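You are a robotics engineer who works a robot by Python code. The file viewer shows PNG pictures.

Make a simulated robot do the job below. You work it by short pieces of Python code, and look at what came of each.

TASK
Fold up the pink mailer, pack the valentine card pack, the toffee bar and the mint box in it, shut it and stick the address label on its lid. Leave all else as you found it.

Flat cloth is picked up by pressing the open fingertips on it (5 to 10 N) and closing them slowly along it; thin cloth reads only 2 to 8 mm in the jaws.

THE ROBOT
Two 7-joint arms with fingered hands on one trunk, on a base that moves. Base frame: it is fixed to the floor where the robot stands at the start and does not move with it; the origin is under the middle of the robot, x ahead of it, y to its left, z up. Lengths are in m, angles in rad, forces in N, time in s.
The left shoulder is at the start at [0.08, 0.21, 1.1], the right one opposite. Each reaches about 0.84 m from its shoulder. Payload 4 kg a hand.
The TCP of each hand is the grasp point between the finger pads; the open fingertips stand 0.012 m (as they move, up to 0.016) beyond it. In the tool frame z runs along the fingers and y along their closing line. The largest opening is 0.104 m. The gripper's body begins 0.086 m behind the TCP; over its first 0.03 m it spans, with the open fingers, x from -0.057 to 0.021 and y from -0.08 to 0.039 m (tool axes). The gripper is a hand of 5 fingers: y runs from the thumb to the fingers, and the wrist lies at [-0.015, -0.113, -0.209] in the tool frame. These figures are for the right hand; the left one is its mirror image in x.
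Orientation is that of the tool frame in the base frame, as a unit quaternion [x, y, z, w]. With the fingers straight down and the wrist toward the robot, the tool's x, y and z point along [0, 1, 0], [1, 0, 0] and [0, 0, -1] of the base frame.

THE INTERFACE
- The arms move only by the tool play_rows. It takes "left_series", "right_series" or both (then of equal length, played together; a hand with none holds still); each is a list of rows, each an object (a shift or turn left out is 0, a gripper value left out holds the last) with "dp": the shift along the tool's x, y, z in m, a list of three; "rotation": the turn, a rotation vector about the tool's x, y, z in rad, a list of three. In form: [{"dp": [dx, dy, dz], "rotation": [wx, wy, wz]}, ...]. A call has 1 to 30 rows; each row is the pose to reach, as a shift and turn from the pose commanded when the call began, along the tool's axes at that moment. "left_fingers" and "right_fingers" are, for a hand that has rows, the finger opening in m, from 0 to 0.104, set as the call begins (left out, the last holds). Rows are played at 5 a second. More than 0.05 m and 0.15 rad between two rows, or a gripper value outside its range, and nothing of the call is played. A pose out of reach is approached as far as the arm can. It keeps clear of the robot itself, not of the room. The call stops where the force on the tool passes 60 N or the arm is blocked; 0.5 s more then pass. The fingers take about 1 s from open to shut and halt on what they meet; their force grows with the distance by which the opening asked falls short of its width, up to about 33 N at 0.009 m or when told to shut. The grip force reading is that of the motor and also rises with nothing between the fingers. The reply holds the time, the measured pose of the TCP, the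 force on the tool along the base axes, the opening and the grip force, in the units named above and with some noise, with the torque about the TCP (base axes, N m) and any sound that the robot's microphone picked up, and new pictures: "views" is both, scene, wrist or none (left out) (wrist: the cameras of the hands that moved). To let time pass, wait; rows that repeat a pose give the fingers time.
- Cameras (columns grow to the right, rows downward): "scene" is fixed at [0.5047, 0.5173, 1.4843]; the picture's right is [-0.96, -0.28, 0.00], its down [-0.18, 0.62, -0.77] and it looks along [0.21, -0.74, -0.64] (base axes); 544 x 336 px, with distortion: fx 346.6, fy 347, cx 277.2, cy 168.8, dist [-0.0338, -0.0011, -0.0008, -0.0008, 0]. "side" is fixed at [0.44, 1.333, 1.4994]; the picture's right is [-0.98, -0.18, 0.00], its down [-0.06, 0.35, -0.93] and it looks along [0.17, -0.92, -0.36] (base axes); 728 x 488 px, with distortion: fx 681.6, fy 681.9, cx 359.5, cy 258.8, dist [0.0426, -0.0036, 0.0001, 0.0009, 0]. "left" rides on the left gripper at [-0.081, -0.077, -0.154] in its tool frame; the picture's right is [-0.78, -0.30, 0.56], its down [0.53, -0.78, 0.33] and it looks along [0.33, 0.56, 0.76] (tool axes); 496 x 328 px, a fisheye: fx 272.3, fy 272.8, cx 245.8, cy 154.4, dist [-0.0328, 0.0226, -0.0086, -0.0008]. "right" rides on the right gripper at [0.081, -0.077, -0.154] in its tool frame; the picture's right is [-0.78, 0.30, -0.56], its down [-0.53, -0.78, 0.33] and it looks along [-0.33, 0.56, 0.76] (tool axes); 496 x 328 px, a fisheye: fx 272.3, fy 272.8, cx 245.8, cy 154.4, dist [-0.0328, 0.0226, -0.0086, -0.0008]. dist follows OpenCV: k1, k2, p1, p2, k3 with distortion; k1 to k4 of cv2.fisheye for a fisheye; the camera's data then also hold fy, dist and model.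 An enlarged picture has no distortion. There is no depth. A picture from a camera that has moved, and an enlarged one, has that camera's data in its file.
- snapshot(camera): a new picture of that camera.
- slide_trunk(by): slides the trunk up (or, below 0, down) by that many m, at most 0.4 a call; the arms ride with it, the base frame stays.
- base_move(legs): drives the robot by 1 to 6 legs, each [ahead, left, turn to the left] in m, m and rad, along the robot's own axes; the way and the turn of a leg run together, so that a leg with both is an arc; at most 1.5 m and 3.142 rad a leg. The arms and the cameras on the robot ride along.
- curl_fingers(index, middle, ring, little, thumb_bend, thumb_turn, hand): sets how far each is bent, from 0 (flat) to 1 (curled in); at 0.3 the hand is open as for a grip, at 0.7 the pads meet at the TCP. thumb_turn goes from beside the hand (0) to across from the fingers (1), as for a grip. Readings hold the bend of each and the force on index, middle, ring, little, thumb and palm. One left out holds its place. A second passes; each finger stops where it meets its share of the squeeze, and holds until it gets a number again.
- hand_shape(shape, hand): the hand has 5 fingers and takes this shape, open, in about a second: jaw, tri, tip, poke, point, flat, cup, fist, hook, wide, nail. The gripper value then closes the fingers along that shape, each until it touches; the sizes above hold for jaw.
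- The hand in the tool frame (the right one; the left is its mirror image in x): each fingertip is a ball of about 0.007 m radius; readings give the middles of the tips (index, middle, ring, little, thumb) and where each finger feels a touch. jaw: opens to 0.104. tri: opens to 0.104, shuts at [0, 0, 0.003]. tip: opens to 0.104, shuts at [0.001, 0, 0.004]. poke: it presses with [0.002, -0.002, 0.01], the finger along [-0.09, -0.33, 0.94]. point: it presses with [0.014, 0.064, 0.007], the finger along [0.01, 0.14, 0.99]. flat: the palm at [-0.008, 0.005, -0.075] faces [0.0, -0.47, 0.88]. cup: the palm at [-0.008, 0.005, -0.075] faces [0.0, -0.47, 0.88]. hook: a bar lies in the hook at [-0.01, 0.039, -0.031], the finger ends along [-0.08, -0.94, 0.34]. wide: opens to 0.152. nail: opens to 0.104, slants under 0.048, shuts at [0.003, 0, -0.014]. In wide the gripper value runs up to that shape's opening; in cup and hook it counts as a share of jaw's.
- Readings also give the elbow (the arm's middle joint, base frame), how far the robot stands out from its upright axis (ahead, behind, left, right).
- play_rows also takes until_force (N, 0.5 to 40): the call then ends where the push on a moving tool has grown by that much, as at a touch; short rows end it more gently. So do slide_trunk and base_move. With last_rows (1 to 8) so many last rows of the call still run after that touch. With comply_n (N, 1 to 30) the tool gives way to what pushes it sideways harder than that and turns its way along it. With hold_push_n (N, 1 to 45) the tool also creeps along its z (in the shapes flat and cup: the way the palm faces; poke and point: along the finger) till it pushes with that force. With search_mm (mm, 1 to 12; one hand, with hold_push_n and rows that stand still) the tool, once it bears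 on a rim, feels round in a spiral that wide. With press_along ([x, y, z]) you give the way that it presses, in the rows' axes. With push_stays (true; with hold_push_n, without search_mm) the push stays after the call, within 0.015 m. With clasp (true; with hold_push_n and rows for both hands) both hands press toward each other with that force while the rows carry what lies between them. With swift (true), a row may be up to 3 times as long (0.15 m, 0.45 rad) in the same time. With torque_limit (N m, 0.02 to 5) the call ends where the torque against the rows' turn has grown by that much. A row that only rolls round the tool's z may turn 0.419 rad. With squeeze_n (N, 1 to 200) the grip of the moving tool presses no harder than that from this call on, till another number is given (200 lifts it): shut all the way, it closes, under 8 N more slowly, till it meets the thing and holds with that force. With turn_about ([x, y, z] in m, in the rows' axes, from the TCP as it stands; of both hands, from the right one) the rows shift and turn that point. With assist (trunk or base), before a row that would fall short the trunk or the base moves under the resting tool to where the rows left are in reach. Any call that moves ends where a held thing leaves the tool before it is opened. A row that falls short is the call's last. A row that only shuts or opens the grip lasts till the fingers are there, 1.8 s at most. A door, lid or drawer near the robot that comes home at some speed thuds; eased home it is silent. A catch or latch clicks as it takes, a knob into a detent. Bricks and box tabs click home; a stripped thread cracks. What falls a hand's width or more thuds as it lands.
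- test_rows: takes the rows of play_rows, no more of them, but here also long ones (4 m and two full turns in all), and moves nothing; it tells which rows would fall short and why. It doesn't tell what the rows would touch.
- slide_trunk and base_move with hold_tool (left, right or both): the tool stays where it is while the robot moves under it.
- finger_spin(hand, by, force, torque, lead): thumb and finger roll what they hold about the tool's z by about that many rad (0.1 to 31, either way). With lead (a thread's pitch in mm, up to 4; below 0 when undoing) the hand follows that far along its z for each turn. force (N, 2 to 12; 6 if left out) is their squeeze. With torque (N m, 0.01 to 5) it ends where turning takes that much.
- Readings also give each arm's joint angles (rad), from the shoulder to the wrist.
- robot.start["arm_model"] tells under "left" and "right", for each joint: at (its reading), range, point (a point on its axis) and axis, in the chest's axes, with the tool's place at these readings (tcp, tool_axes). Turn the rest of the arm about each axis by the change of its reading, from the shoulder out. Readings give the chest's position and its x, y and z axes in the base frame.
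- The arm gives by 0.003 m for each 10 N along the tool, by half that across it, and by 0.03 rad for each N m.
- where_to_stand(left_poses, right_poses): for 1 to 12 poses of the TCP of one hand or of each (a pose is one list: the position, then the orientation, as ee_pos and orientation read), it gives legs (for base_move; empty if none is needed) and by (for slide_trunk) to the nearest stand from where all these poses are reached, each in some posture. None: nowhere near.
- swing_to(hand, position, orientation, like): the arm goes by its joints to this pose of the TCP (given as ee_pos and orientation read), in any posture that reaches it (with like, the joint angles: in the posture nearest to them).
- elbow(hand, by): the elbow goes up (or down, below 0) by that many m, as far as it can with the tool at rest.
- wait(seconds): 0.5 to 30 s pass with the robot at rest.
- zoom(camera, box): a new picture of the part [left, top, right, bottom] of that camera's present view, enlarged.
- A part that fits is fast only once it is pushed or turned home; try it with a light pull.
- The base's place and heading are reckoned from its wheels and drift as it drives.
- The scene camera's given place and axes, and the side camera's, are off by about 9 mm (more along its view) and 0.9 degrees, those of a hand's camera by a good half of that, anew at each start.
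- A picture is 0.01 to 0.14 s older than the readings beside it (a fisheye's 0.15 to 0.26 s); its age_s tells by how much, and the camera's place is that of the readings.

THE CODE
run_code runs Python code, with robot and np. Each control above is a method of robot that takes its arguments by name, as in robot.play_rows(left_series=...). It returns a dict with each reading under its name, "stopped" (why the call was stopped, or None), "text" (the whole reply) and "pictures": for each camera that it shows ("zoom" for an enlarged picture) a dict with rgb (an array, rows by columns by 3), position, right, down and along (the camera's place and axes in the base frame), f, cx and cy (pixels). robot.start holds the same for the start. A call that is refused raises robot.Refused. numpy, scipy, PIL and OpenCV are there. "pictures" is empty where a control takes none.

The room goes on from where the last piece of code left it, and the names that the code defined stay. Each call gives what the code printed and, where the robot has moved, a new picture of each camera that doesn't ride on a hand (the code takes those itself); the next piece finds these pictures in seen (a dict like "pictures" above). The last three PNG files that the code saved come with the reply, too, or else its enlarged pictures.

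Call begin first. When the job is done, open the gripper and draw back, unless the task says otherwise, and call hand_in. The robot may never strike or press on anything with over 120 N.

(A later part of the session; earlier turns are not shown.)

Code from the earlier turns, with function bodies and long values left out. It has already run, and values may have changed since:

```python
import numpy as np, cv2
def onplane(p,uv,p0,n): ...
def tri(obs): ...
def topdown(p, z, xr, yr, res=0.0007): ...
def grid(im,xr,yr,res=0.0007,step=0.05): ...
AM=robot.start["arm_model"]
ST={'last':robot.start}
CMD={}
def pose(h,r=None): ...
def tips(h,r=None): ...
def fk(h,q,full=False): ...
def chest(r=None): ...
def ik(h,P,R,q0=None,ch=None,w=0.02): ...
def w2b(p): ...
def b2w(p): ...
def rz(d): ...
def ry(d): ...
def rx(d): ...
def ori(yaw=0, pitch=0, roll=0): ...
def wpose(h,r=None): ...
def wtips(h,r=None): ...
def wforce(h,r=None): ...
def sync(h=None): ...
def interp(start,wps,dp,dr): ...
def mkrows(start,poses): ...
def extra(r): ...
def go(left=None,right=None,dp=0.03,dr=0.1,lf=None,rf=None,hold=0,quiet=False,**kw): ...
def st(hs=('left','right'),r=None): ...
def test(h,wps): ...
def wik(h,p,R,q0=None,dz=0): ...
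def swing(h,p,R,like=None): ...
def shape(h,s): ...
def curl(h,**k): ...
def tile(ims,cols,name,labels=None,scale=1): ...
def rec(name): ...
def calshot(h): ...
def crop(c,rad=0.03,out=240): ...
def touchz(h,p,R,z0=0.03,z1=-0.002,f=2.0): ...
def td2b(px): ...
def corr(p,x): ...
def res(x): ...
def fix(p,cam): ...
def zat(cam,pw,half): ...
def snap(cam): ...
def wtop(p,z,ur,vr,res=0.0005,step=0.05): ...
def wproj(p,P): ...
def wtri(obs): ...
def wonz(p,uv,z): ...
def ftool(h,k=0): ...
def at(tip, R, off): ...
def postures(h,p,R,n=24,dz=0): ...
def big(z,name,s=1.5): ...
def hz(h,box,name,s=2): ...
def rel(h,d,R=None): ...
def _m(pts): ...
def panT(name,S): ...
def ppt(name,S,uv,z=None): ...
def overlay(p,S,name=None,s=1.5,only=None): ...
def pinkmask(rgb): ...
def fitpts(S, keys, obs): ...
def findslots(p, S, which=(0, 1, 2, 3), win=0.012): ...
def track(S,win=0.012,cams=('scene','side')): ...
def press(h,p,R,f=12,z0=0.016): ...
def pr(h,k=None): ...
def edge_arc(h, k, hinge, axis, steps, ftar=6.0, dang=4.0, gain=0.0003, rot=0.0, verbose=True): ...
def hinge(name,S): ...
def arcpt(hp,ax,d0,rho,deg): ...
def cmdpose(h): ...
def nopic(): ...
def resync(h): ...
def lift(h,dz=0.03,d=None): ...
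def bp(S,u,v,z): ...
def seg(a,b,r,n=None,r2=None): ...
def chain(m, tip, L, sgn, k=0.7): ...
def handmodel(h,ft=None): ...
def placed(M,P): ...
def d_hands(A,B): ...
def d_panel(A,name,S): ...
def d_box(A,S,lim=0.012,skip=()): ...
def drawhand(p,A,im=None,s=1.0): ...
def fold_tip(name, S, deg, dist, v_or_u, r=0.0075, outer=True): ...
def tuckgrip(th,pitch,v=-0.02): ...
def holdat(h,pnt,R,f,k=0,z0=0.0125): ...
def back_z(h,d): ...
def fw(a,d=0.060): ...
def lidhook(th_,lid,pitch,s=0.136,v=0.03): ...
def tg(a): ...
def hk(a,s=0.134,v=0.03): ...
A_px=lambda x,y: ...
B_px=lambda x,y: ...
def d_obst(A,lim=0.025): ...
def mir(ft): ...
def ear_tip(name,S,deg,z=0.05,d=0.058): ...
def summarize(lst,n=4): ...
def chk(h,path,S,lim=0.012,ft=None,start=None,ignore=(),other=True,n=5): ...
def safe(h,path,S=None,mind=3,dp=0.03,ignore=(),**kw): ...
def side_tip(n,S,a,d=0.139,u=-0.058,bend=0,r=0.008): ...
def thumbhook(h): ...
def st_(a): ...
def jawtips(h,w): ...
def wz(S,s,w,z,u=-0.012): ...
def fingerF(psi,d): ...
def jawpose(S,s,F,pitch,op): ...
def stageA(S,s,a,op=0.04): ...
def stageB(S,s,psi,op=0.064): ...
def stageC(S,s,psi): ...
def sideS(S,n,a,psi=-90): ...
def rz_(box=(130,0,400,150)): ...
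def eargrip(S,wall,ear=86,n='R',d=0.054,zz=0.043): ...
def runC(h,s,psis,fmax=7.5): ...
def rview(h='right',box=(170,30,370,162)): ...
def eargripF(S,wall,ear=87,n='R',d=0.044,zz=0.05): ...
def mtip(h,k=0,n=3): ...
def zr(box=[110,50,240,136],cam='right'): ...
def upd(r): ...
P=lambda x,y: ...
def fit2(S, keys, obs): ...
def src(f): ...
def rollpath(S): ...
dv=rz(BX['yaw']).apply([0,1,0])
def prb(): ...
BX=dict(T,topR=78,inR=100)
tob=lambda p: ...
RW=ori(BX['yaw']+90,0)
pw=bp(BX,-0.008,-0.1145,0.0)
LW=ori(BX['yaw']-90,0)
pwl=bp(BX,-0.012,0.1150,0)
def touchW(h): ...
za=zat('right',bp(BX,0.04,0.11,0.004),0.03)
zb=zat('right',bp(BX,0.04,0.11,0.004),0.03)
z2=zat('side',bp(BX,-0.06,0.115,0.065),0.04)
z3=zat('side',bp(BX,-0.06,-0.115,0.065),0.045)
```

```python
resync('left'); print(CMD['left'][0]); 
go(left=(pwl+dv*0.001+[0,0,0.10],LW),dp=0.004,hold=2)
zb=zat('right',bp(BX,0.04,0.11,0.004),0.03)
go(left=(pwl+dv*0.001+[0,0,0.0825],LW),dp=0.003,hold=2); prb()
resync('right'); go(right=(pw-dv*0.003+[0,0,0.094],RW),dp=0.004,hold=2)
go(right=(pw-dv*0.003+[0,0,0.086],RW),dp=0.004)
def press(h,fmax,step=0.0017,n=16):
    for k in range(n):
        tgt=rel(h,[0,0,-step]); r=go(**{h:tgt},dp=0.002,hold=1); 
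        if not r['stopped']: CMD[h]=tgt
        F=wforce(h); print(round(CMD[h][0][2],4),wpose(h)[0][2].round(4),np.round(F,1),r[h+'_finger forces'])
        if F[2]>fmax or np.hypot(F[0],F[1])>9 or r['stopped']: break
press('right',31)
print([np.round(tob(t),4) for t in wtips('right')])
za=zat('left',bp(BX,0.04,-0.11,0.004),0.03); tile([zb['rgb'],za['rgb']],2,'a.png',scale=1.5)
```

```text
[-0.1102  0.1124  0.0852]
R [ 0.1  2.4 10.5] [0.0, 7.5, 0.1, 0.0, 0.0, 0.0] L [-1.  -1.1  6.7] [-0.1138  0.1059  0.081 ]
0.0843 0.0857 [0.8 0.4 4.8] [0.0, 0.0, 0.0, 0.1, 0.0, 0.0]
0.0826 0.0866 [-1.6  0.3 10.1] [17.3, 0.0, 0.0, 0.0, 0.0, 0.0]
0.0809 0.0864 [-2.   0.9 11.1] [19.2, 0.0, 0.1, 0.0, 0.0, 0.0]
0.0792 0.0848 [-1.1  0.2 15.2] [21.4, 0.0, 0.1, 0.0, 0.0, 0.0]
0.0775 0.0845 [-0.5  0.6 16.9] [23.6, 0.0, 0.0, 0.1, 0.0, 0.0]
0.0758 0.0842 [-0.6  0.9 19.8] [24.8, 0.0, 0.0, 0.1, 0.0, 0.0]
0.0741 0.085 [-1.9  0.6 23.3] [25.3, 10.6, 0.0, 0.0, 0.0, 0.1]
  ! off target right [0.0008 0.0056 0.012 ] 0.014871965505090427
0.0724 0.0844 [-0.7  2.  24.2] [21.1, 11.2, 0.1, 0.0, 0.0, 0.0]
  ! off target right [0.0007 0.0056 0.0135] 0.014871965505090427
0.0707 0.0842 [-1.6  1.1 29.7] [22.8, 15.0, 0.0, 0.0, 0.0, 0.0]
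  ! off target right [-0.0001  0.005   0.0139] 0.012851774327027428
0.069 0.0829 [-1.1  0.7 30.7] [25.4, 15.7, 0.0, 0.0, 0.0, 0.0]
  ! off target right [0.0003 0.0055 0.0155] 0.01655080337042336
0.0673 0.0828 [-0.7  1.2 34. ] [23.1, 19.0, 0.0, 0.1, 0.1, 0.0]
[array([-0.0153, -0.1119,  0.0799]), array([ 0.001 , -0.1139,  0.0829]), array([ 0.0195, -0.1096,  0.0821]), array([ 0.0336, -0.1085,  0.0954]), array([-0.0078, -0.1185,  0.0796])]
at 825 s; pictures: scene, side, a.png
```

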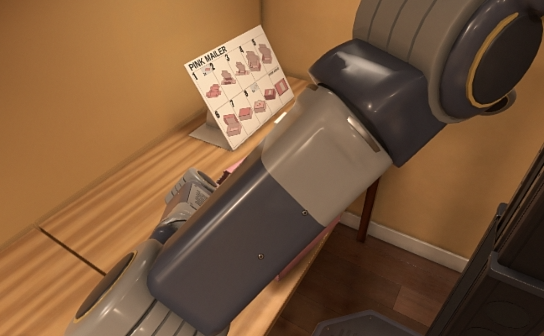

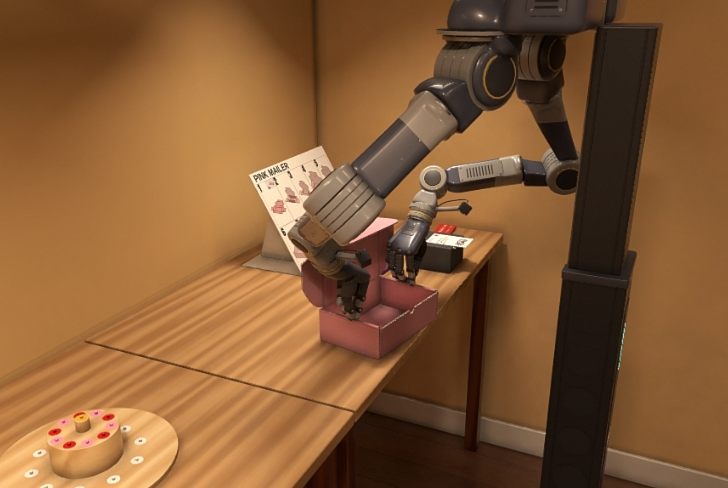

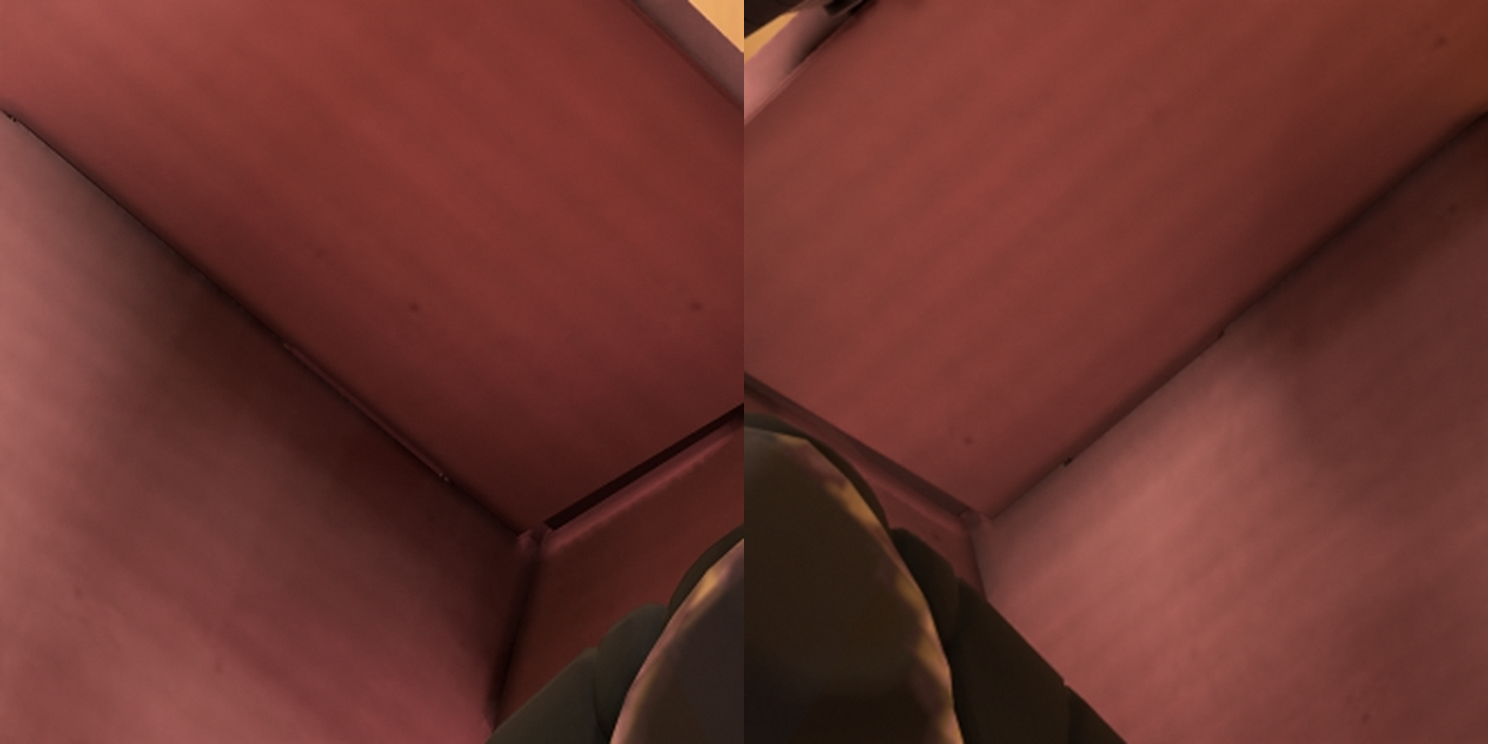

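```python
resync('right'); resync('left')
go(right=(pw+[0,0,0.102],RW),left=(pwl+[0,0,0.102],LW),dp=0.005,hold=1)
za=zat('left',bp(BX,0.04,-0.11,0.004),0.03)
go(left=CMD['left'],right=CMD['right'],lf=0.035,rf=0.035,hold=4,squeeze_n=200)
def wallgrip(S,s,z=0.055,u=-0.012): return (bp(S,u,s*0.1142,z),ori(S['yaw']-90*s,0))
go(left=wallgrip(BX,1),right=wallgrip(BX,-1),dp=0.012)
r=go(left=CMD['left'],right=CMD['right'],lf=0.0,rf=0.0,hold=10,squeeze_n=8); st()
S2=dict(BX,u=-0.085,v=-0.005,yaw=0)
Ss=[dict(BX,**{k:BX[k]+(S2[k]-BX[k])*t for k in('u','v','yaw')}) for t in np.linspace(0,1,9)[1:]]
print(test('left',[wallgrip(S,1) for S in Ss]),test('right',[wallgrip(S,-1) for S in Ss]))
big(za,'a.png',1.3)
```

```text
left t 833.4 p [-0.1116  0.1047  0.0549] err [-1.7 -0.6 -0.1] rerr [ 0.002  0.    -0.005] F [-1.1 -2.7  0.8] w 0.0074 ff [4.2, 2.0, 1.1, 1.6, 6.2, 0.0] q [1.002, 0.894, -2.131, 1.396, 1.649, -0.785, -1.456]
    left_touch [[-0.0064, 0.003, 0.0033], [0.0107, 0.0034, 0.0039], [0.0279, 0.0025, -0.0005], [0.0426, 0.0024, -0.0123], [-0.0007, -0.0072, 0.0016]]
right t 833.4 p [-0.1526 -0.1179  0.0553] err [-0.1  1.1  0.3] rerr [0.002 0.004 0.003] F [0.8 3.2 0.4] w 0.0039 ff [5.2, 1.9, 1.2, 1.4, 7.1, 0.0] q [-1.211, -0.449, 0.792, 1.62, 0.962, -1.026, -1.265]
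    right_touch [[0.0065, 0.0019, 0.0044], [-0.0107, 0.0018, 0.0043], [-0.0284, 0.0027, -0.0002], [-0.0429, 0.0013, -0.0116], [0.0001, -0.0085, 0.0031]]
every row is in reach
left fingertips at the last pose, as now bent (base frame): [[0.689, 0.062, 0.852], [0.705, 0.057, 0.853], [0.722, 0.053, 0.856], [0.737, 0.05, 0.868], [0.7, 0.08, 0.854]] every row is in reach
right fingertips at the last pose, as now bent (base frame): [[0.635, -0.144, 0.852], [0.652, -0.148, 0.852], [0.668, -0.152, 0.856], [0.682, -0.157, 0.868], [0.636, -0.165, 0.853]]
at 833 s; pictures: scene, side, a.png
```

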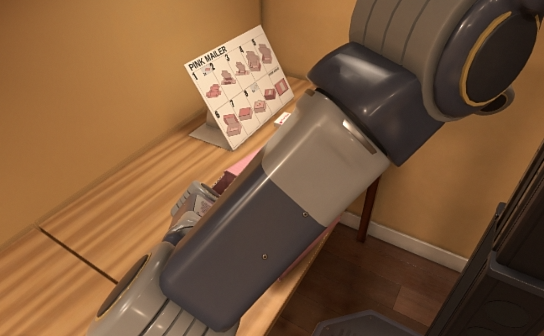

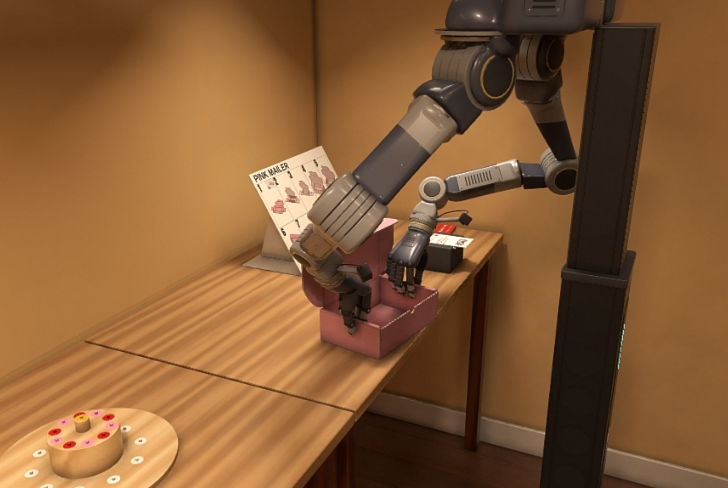

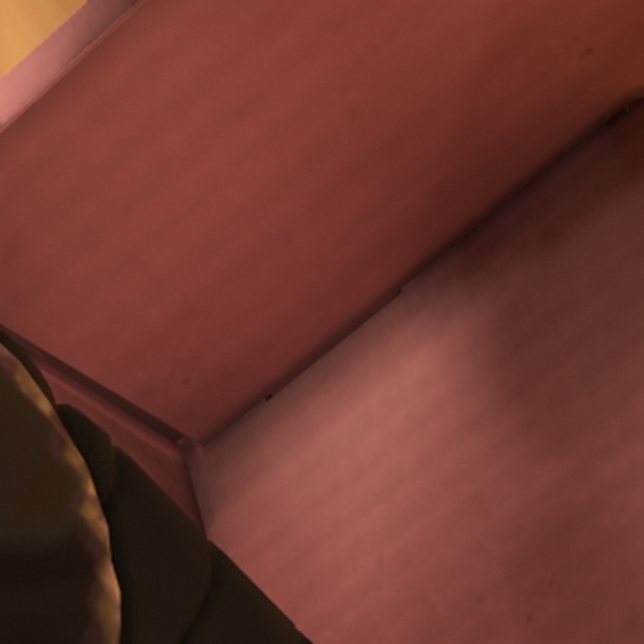

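```python
r=go(left=[wallgrip(S,1,0.056) for S in Ss],right=[wallgrip(S,-1,0.056) for S in Ss],dp=0.02,hold=1); st()
BX=dict(S2,topL=88,inL=92,topR=88,inR=92,outR=90,outL=90)
go(left=CMD['left'],right=CMD['right'],lf=0.035,rf=0.035,hold=5,squeeze_n=200)
pl=[wallgrip(BX,1,0.085,-0.02),wallgrip(BX,1,0.11,-0.045),(np.array([-0.2,0.2,0.2]),ori(-50,10))]
prr=[wallgrip(BX,-1,0.085,-0.02),wallgrip(BX,-1,0.11,-0.045),(np.array([-0.2,-0.21,0.2]),ori(50,10))]
print(chk('left',pl,BX),chk('right',prr,BX))
go(left=pl,right=prr,dp=0.02); st()
z2=zat('side',(-0.085,0,0.08),0.24); overlay(z2,BX,'a.png',1.6); z3=zat('scene',(-0.085,0,0.08),0.24); overlay(z3,BX,'b.png',2)
```

```text
left t 835.7 p [-0.0978  0.1081  0.0557] err [-0.8 -1.1 -0.3] rerr [-0.     0.002 -0.004] F [-0.4 -2.3  0.5] w 0.0045 ff [3.8, 2.7, 1.1, 1.4, 6.2, 0.1] q [1.063, 0.885, -2.142, 1.419, 1.6, -0.696, -1.304]
    left_touch [[-0.0057, 0.003, 0.0035], [0.0111, 0.0027, 0.0039], [0.0272, 0.0026, 0.0001], [0.0437, 0.0027, -0.0124], [-0.0006, -0.0075, 0.0027]]
right t 835.7 p [-0.0973 -0.1168  0.0558] err [-0.3  2.4 -0.2] rerr [0.002 0.002 0.004] F [ 0.5  2.2 -0.7] w 0.0044 ff [6.0, 1.6, 1.1, 1.3, 7.2, 0.0] q [-1.707, -0.162, 1.56, 1.414, 0.822, -1.377, -1.576]
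    right_touch [[0.0059, 0.002, 0.0049], [-0.0104, 0.0025, 0.0046], [-0.0275, 0.0015, -0.0001], [-0.0424, 0.0022, -0.012], [-0.0002, -0.008, 0.0029]]
[(11, 'index', 'inL')] []
left t 844.9 p [-0.2006  0.1987  0.2009] err [-0.6 -1.3  0.9] rerr [-0.001 -0.001 -0.002] F [-0.5 -0.   0.1] w 0.0341 ff [0.0, 0.1, 0.0, 0.1, 0.0, 0.0] q [0.967, -0.449, 0.019, 2.15, 0.836, -1.868, -1.67]
right t 844.9 p [-0.2    -0.211   0.1999] err [-0.  -1.  -0.1] rerr [-0.001 -0.004  0.003] F [-0.1 -0.5 -0.6] w 0.0323 ff [0.1, 0.0, 0.0, 0.0, 0.0, 0.0] q [-0.538, -0.895, 0.698, 2.162, 1.292, -0.993, -1.201]
at 845 s; pictures: scene, side, a.png, b.png
```

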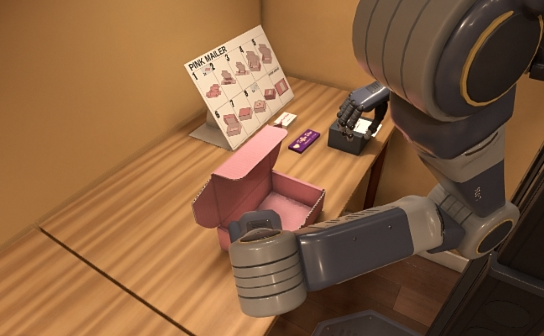

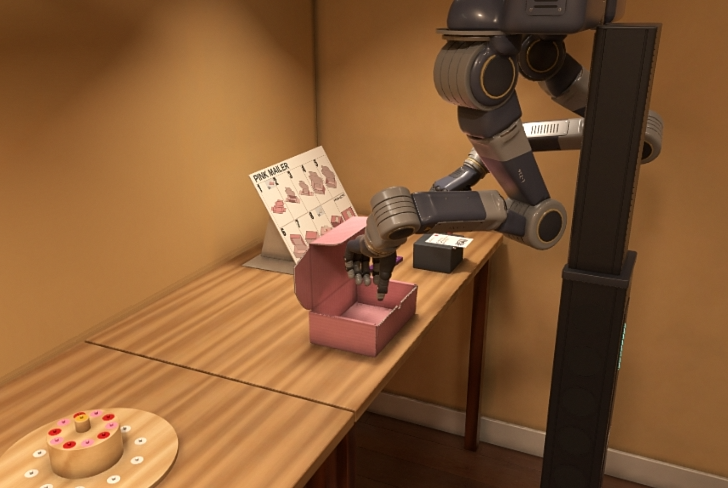

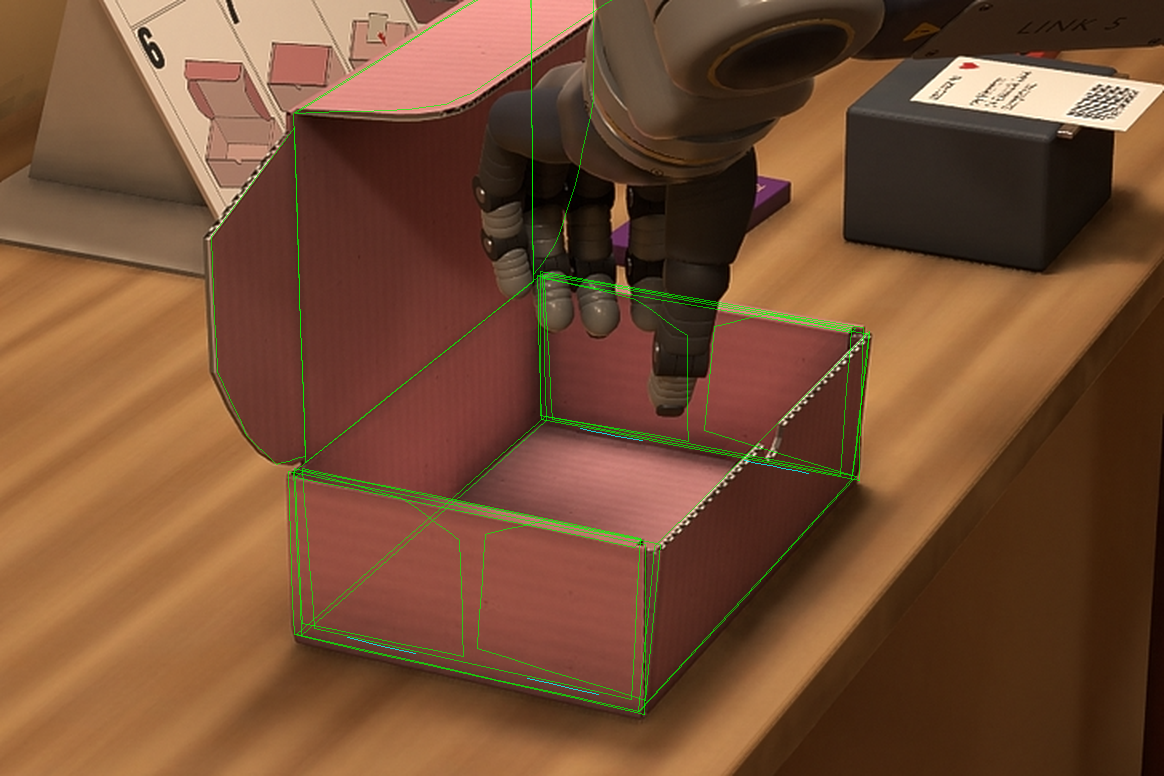

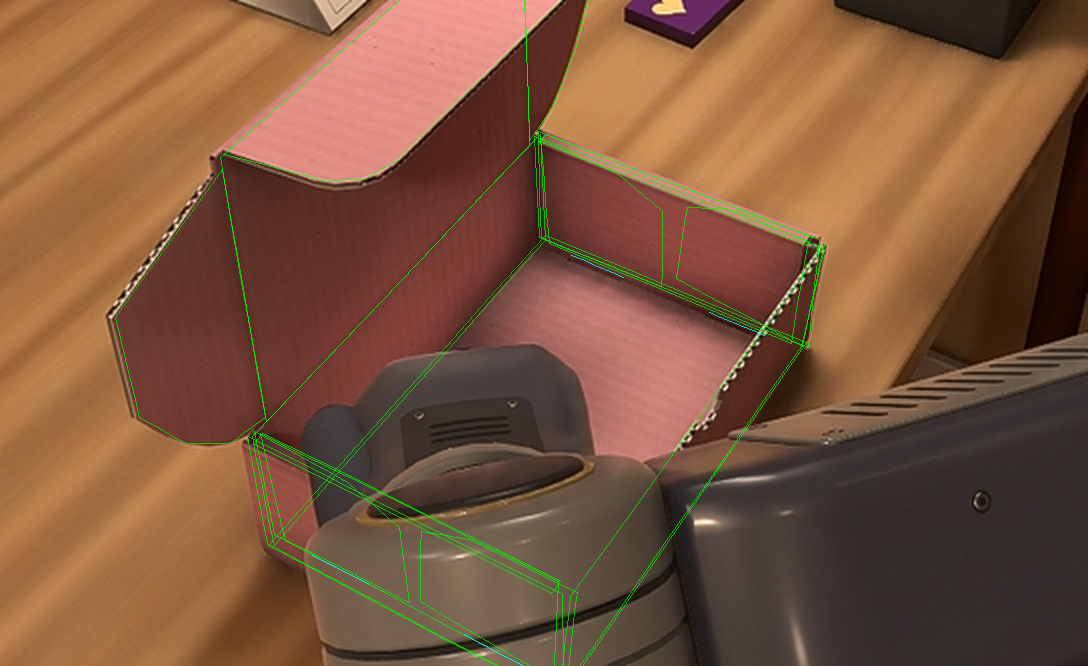

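```python
for dz in (0,-0.1,-0.15,-0.2,-0.25):
    out=[]
    for nm,p,R in [('card',(-0.037,-0.70,0.012),ori(6,0)),('cardUp',(-0.037,-0.70,0.13),ori(6,0)),('toffee',(0.021,-0.369,0.012),ori(-2,0)),('mint',(0.141,-0.447,0.012),ori(0,0)),('box',(-0.065,-0.005,0.016),ori(0,0)),('boxUp',(-0.13,-0.005,0.115),ori(0,0))]:
        ps=postures('right',p,R,n=10,dz=dz); out.append((nm,None if not ps else (round(ps[0][0],2),ps[0][2].round(2).tolist())))
    print(dz,out)
print(AM['right']['range'])
```

```text
0 [('card', None), ('cardUp', None), ('toffee', (np.float64(1.08), [-0.33, -0.21, 0.29])), ('mint', (np.float64(0.14), [-0.19, -0.38, 0.41])), ('box', (np.float64(1.11), [-0.38, -0.23, 0.29])), ('boxUp', (np.float64(0.81), [-0.46, -0.23, 0.3]))]
-0.1 [('card', None), ('cardUp', (np.float64(0.42), [-0.34, -0.51, 0.42])), ('toffee', (np.float64(0.96), [-0.35, -0.23, 0.19])), ('mint', (np.float64(0.76), [-0.17, -0.24, 0.26])), ('box', (np.float64(0.83), [-0.39, -0.23, 0.19])), ('boxUp', (np.float64(0.55), [-0.5, -0.15, 0.23]))]
-0.15 [('card', (np.float64(0.08), [-0.29, -0.49, 0.33])), ('cardUp', (np.float64(0.53), [-0.26, -0.45, 0.29])), ('toffee', (np.float64(0.81), [-0.35, -0.24, 0.14])), ('mint', (np.float64(0.92), [-0.22, -0.29, 0.19])), ('box', (np.float64(0.67), [-0.38, -0.23, 0.14])), ('boxUp', (np.float64(0.42), [-0.52, -0.08, 0.22]))]
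-0.2 [('card', (np.float64(0.36), [-0.33, -0.5, 0.31])), ('cardUp', (np.float64(0.42), [-0.26, -0.46, 0.25])), ('toffee', (np.float64(0.64), [-0.33, -0.25, 0.09])), ('mint', (np.float64(0.8), [-0.22, -0.31, 0.15])), ('box', (np.float64(0.5), [-0.36, -0.22, 0.09])), ('boxUp', (np.float64(0.2), [-0.52, -0.03, 0.22]))]
-0.25 [('card', (np.float64(0.5), [-0.19, -0.43, 0.23])), ('cardUp', (np.float64(0.39), [-0.36, -0.52, 0.36])), ('toffee', (np.float64(0.48), [-0.31, -0.26, 0.05])), ('mint', (np.float64(0.66), [-0.21, -0.31, 0.11])), ('box', (np.float64(0.33), [-0.34, -0.19, 0.04])), ('boxUp', (np.float64(0.0), [-0.52, 0.01, 0.21]))]
[[-1.8675, 1.8675], [-1.15192, 2.16421], [-2.56563, 2.56563], [0.03491, 2.56563], [-2.86234, 2.86234], [-2.00713, 2.00713], [-3.00197, 3.00197]]
at 845 s; pictures: none, as the robot has not moved
```

```python
PL=(np.array([-0.03,0.38,0.38]),ori(-35,20)); PR=(np.array([-0.03,-0.50,0.38]),ori(0,10))
print(test('left',[PL]),test('right',[PR]))
go(left=PL,right=PR,dp=0.035); st()
print(b2w(ST['last']['left_elbow']),b2w(ST['last']['right_elbow']))
```

```text
every row is in reach
left fingertips at the last pose, as now bent (base frame): [[0.843, 0.29, 1.186], [0.856, 0.301, 1.186], [0.868, 0.313, 1.19], [0.878, 0.323, 1.202], [0.817, 0.33, 1.17]] every row is in reach
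right fingertips at the last pose, as now bent (base frame): [[0.631, -0.539, 1.182], [0.627, -0.555, 1.182], [0.622, -0.571, 1.186], [0.618, -0.586, 1.199], [0.581, -0.531, 1.174]]
left t 848.2 p [-0.0313  0.3782  0.3803] err [-1.3 -1.8  0.3] rerr [ 0.003  0.003 -0.001] F [-1.   0.   0.2] w 0.0341 ff [0.1, 0.1, 0.0, 0.0, 0.0, 0.0] q [1.124, 0.565, -0.182, 1.74, 1.204, -1.888, -0.909]
right t 848.2 p [-0.0296 -0.5017  0.3799] err [ 0.4 -1.7 -0.1] rerr [-0.001  0.003  0.002] F [-0.1 -0.1  0.2] w 0.0323 ff [0.0, 0.0, 0.1, 0.0, 0.0, 0.0] q [-1.377, -0.986, 2.037, 1.761, 1.23, -1.272, -0.274]
[-0.3053  0.3344  0.3271] [-0.4306 -0.4576  0.4185]
at 848 s; pictures: scene, side
```

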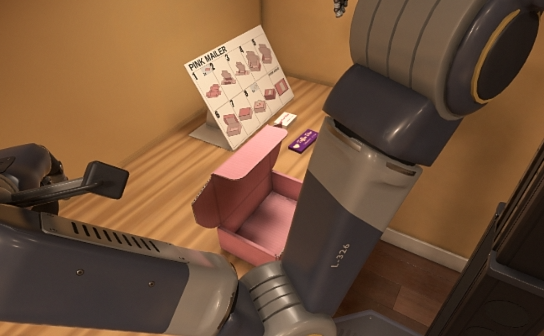

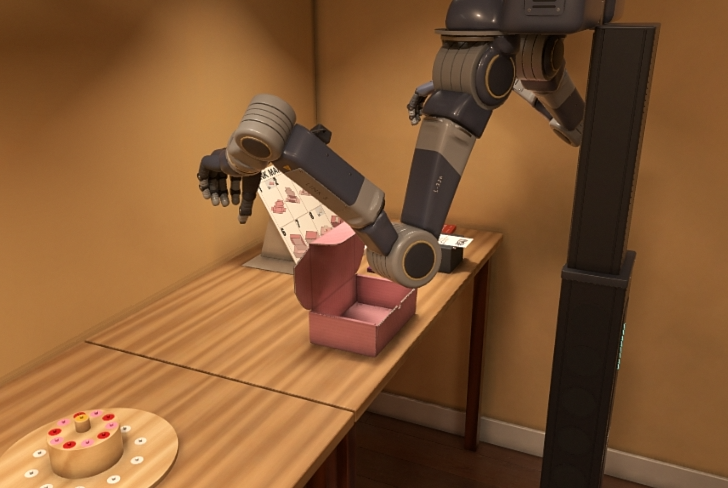

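```python
def trunk(by,**k):
    r=upd(robot.slide_trunk(by=by,**k)); ex=extra(r)
    if ex: print('  >',' | '.join(ex))
    resync('left'); resync('right'); return r
trunk(-0.2); st(); print(b2w(ST['last']['left_elbow']),b2w(ST['last']['right_elbow']))
print(test('right',[(np.array([-0.04,-0.66,0.14]),ori(6,0)),(np.array([-0.037,-0.70,0.012]),ori(6,0))]))
c=snap('right'); big(c,'a.png',2)
```

```text
left t 851.1 p [-0.0311  0.3793  0.182 ] err [-0.6 -0.3  1.3] rerr [ 0.003  0.    -0.001] F [-0.4 -0.1  0.1] w 0.0341 ff [0.0, 0.0, 0.0, 0.1, 0.0, 0.0] q [1.143, 0.569, -0.206, 1.742, 1.215, -1.88, -0.904]
right t 851.1 p [-0.0313 -0.5009  0.1806] err [-0.8 -0.4 -0.2] rerr [-0.     0.     0.004] F [ 0.4  0.  -0.6] w 0.0323 ff [0.0, 0.0, 0.0, 0.0, 0.0, 0.0] q [-1.377, -0.977, 2.044, 1.763, 1.225, -1.278, -0.278]
[-0.3115  0.3337  0.1268] [-0.4321 -0.4546  0.2169]
every row is in reach
right fingertips at the last pose, as now bent (base frame): [[0.573, -0.728, 0.809], [0.57, -0.744, 0.809], [0.568, -0.761, 0.813], [0.567, -0.776, 0.826], [0.522, -0.726, 0.81]]
at 851 s; pictures: scene, side, a.png
```

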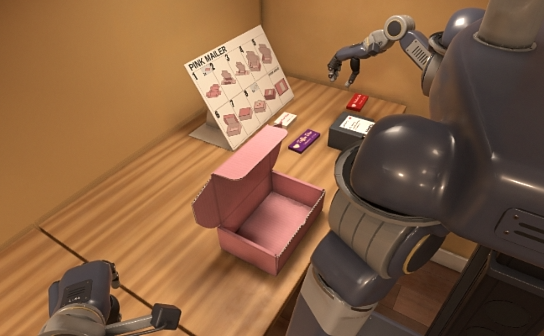

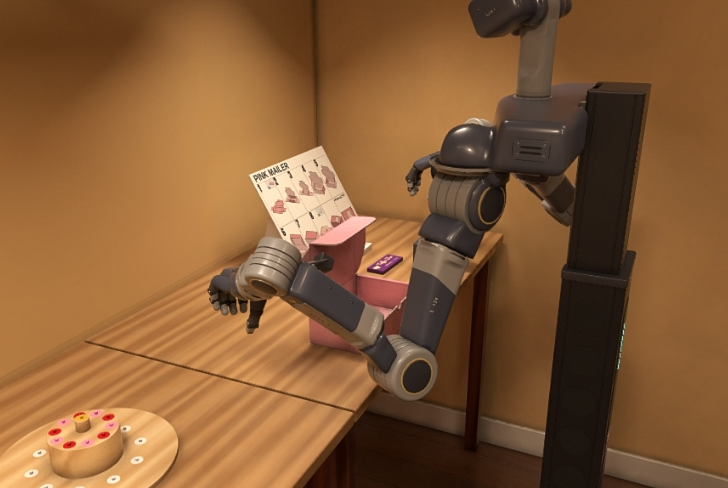

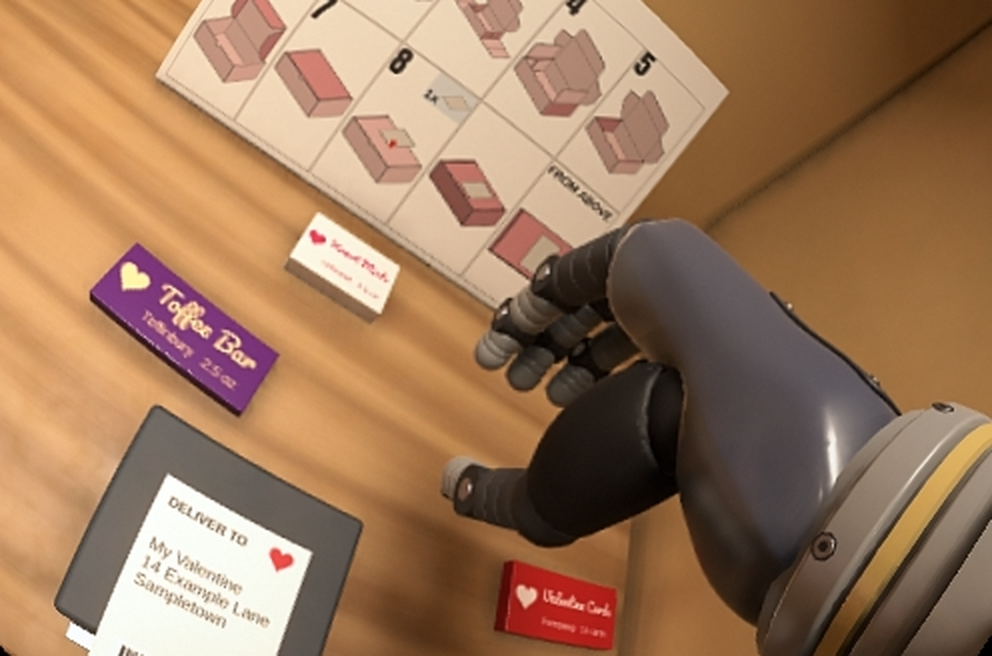

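```python
IT={'card':(-0.037,-0.70,0.01),'toffee':(0.021,-0.369,0.01),'mint':(0.141,-0.447,0.015)}
V1={k:zat('right',p,0.085) for k,p in IT.items()}
zc=zr([160,20,300,150]); big(zc,'c.png',2.2)
go(right=(np.array([-0.06,-0.64,0.15]),ori(6,5)),rf=0.085,dp=0.025,hold=2)
V2={k:zat('right',p,0.085) for k,p in IT.items() if k=='card'}
c2=snap('right')
V3={k:zat('scene',p,0.085) for k,p in IT.items()}
ims=[wtop(V1['card'],0.015,(-0.1,0.03),(-0.78,-0.62),0.0003,0.02),wtop(V2['card'],0.015,(-0.1,0.03),(-0.78,-0.62),0.0003,0.02),wtop(V3['card'],0.015,(-0.1,0.03),(-0.78,-0.62),0.0003,0.02)]
tile(ims,3,'a.png'); big(c2,'b.png',1.6)
```

```text
at 853 s; pictures: scene, side, c.png, a.png, b.png
```

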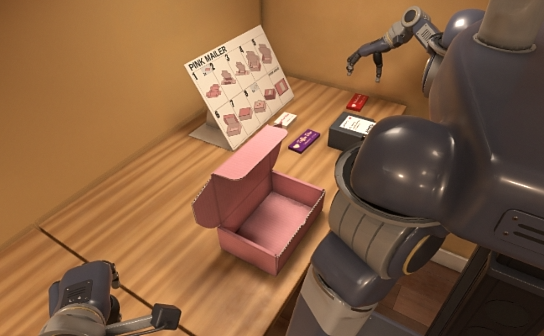

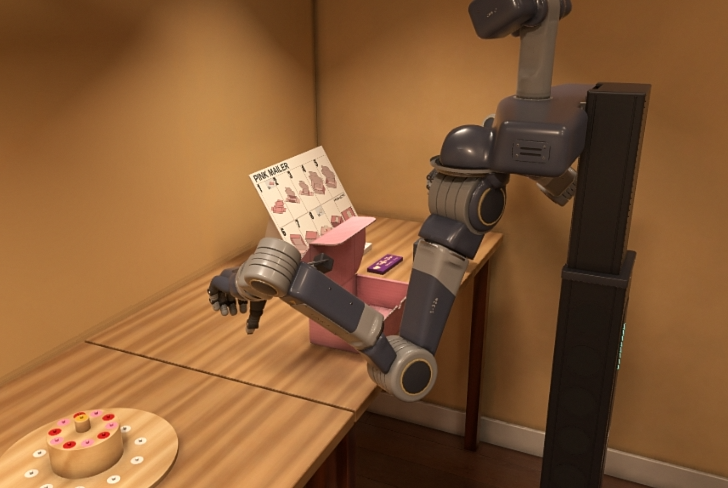

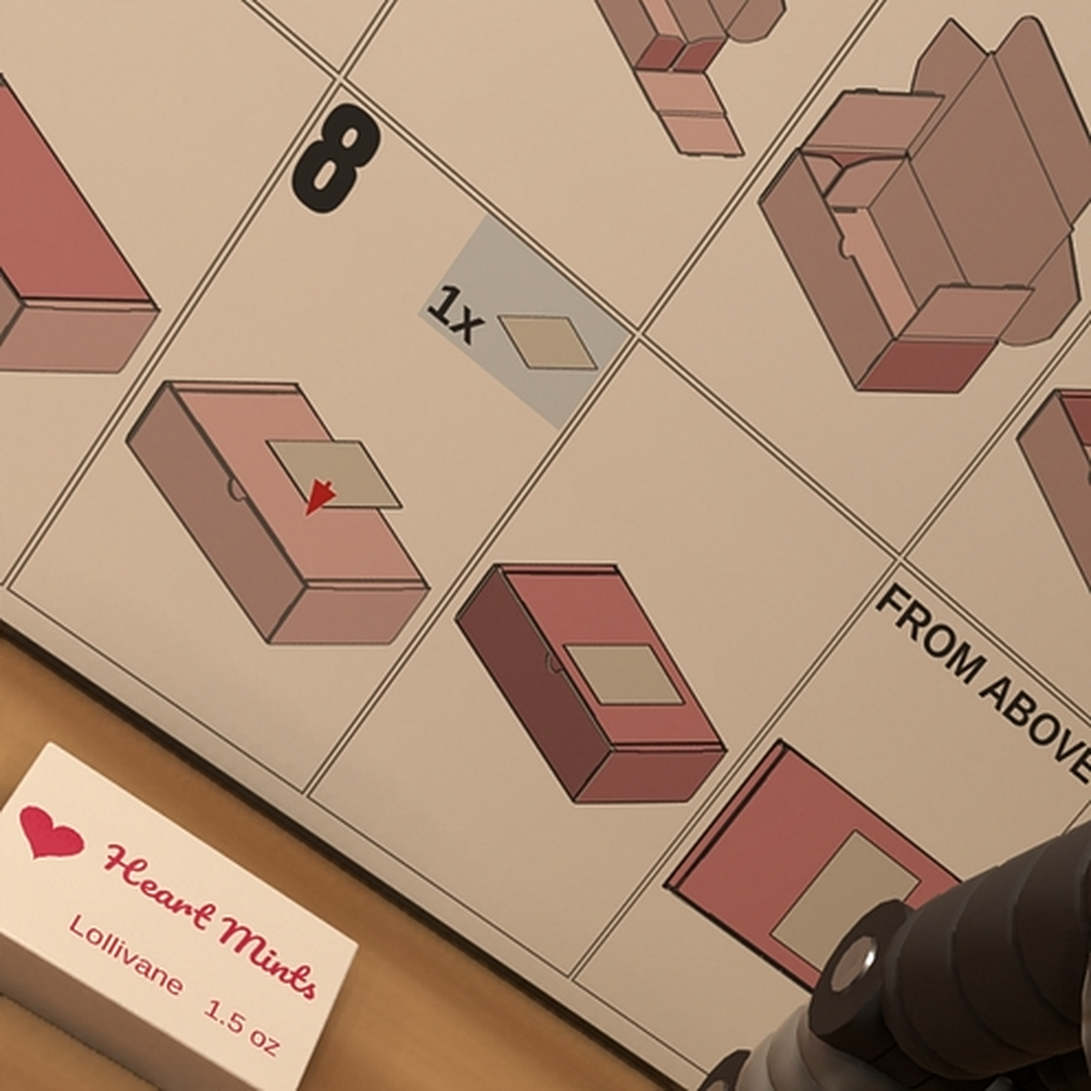

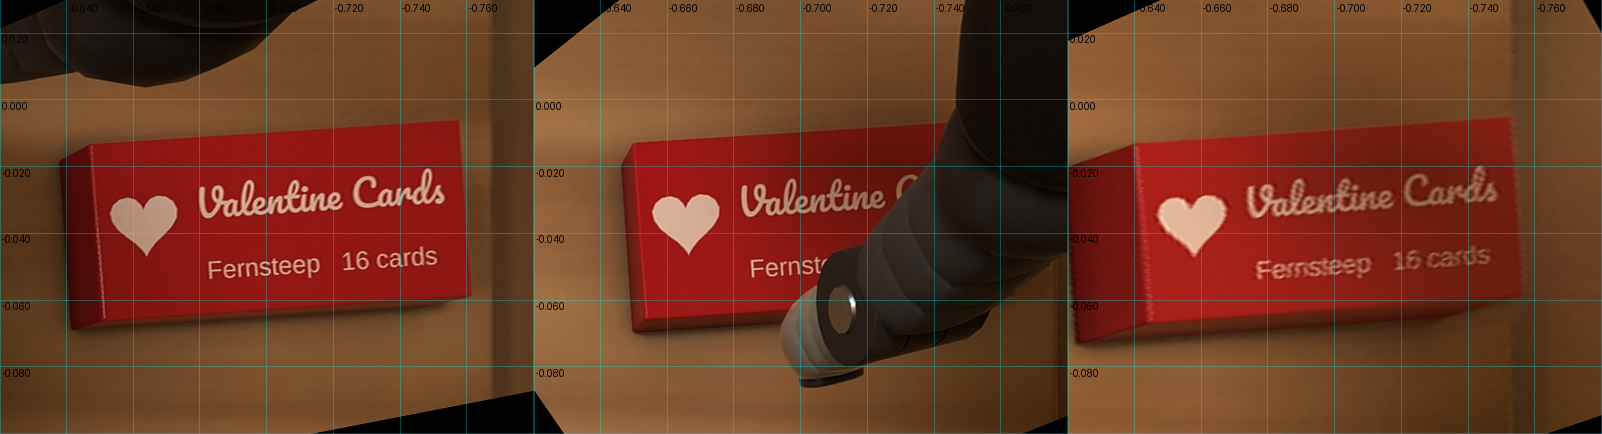

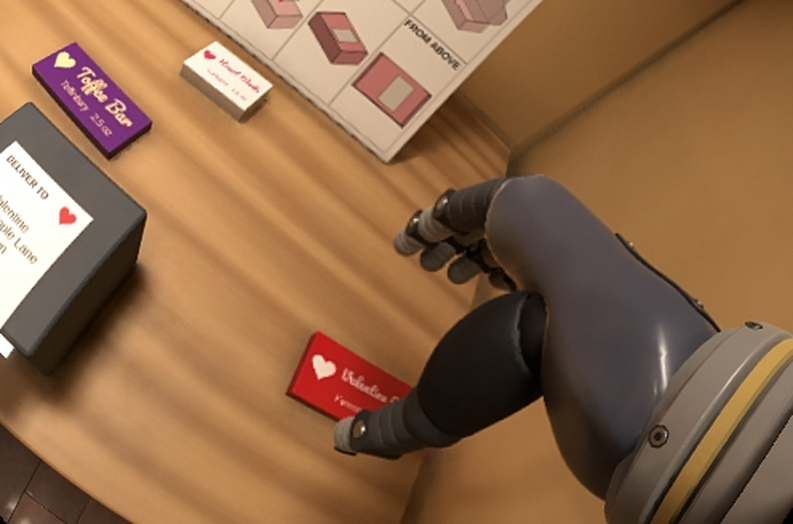

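```python
V2.update({k:zat('right',p,0.085) for k,p in IT.items() if k!='card'})
ims=[wtop(V[k],h,ur,vr,0.0003,0.02) for k,h,ur,vr in [('toffee',0.012,(-0.03,0.08),(-0.445,-0.29)),('mint',0.02,(0.09,0.2),(-0.52,-0.365))] for V in (V1,V2,V3)]
tile(ims,3,'a.png')
for w in (0.085,0.07,0.06,0.052,0.075):
    r=go(right=CMD['right'],rf=w,hold=3); print(w,r['right_width'],r['right_fingertips'])
```

```text
0.085 0.0864 [[0.0054, 0.0498, 0.0042], [-0.0109, 0.0502, 0.0039], [-0.0272, 0.0499, 0.0001], [-0.0431, 0.0507, -0.0166], [-0.0002, -0.0517, 0.0037]]
0.07 0.0724 [[0.0065, 0.042, 0.0039], [-0.0113, 0.0427, 0.0046], [-0.026, 0.0429, 0.0003], [-0.0418, 0.043, -0.0134], [0.0, -0.0432, 0.0028]]
0.06 0.0601 [[0.0061, 0.0356, 0.0042], [-0.0104, 0.0372, 0.0042], [-0.0273, 0.0379, -0.0001], [-0.0429, 0.0391, -0.012], [0.0011, -0.0374, 0.0021]]
0.052 0.0517 [[0.0057, 0.0332, 0.0042], [-0.0114, 0.0326, 0.0045], [-0.027, 0.0343, 0.0002], [-0.0423, 0.035, -0.0118], [0.0002, -0.0325, 0.0038]]
0.075 0.0739 [[0.0064, 0.0439, 0.0038], [-0.0113, 0.0437, 0.0039], [-0.0268, 0.0446, 0.0003], [-0.0433, 0.0456, -0.014], [-0.0003, -0.0448, 0.0026]]
at 860 s; pictures: scene, side, a.png
```

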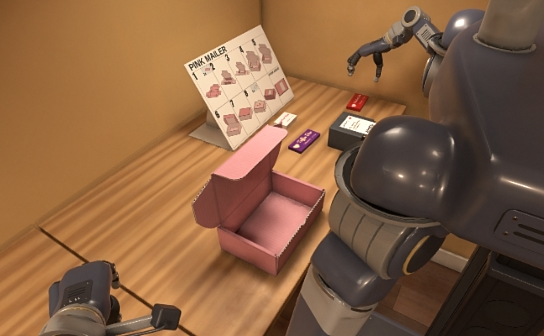

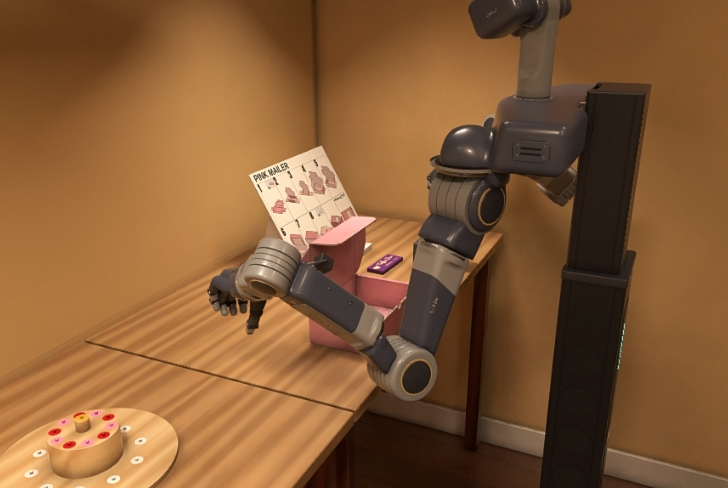

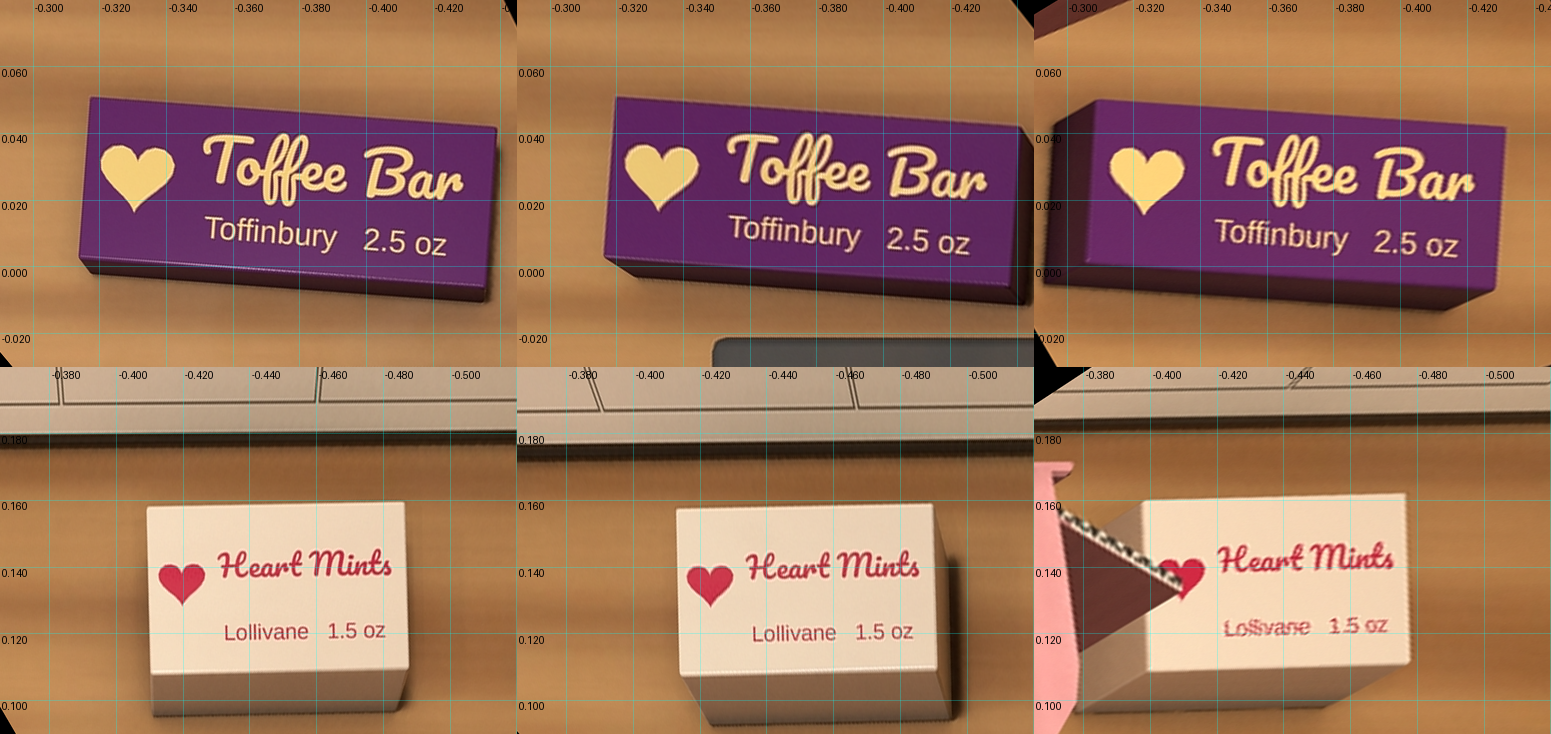

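```python
RC=ori(3.7,0); pc=np.array([-0.0365,-0.698,0.0135])
go(right=[(pc+[0,0,0.05],RC)],dp=0.02,hold=1)
im=zat('right',pc,0.1)
r=go(right=(pc,RC),dp=0.006,until_force=4); st('right')
r=go(right=CMD['right'],rf=0.0,hold=8,squeeze_n=12); st('right')
r=go(right=rel('right',[0,0,0.03]),dp=0.008); st('right')
tile([im['rgb'],zat('right',pc,0.1)['rgb'],zat('scene',pc,0.12)['rgb']],3,'a.png')
```

```text
right t 864.9 p [-0.0351 -0.6977  0.0131] err [ 1.4  0.3 -0.4] rerr [-0.001 -0.002 -0.001] F [-0.2 -0.3 -0.6] w 0.0739 ff [0.0, 0.0, 0.1, 0.0, 0.0, 0.1] q [-1.768, -1.11, 2.222, 0.518, 1.401, -1.157, -1.201]
right t 869.4 p [-0.0352 -0.6978  0.0133] err [ 1.3  0.2 -0.2] rerr [-0.002  0.001 -0.001] F [ 0.5 -1.4 -0.3] w 0.0 ff [0.0, 0.0, 0.0, 0.1, 0.1, 0.0] q [-1.768, -1.11, 2.222, 0.518, 1.401, -1.157, -1.199]
right t 870.6 p [-0.0359 -0.697   0.0433] err [ 0.6  1.  -0.2] rerr [-0.002  0.001 -0.001] F [ 0.2 -0.1  0.1] w 0.0 ff [0.0, 0.0, 0.0, 0.0, 0.1, 0.0] q [-1.733, -1.138, 2.206, 0.604, 1.395, -1.204, -1.124]
at 871 s; pictures: scene, side, a.png
```

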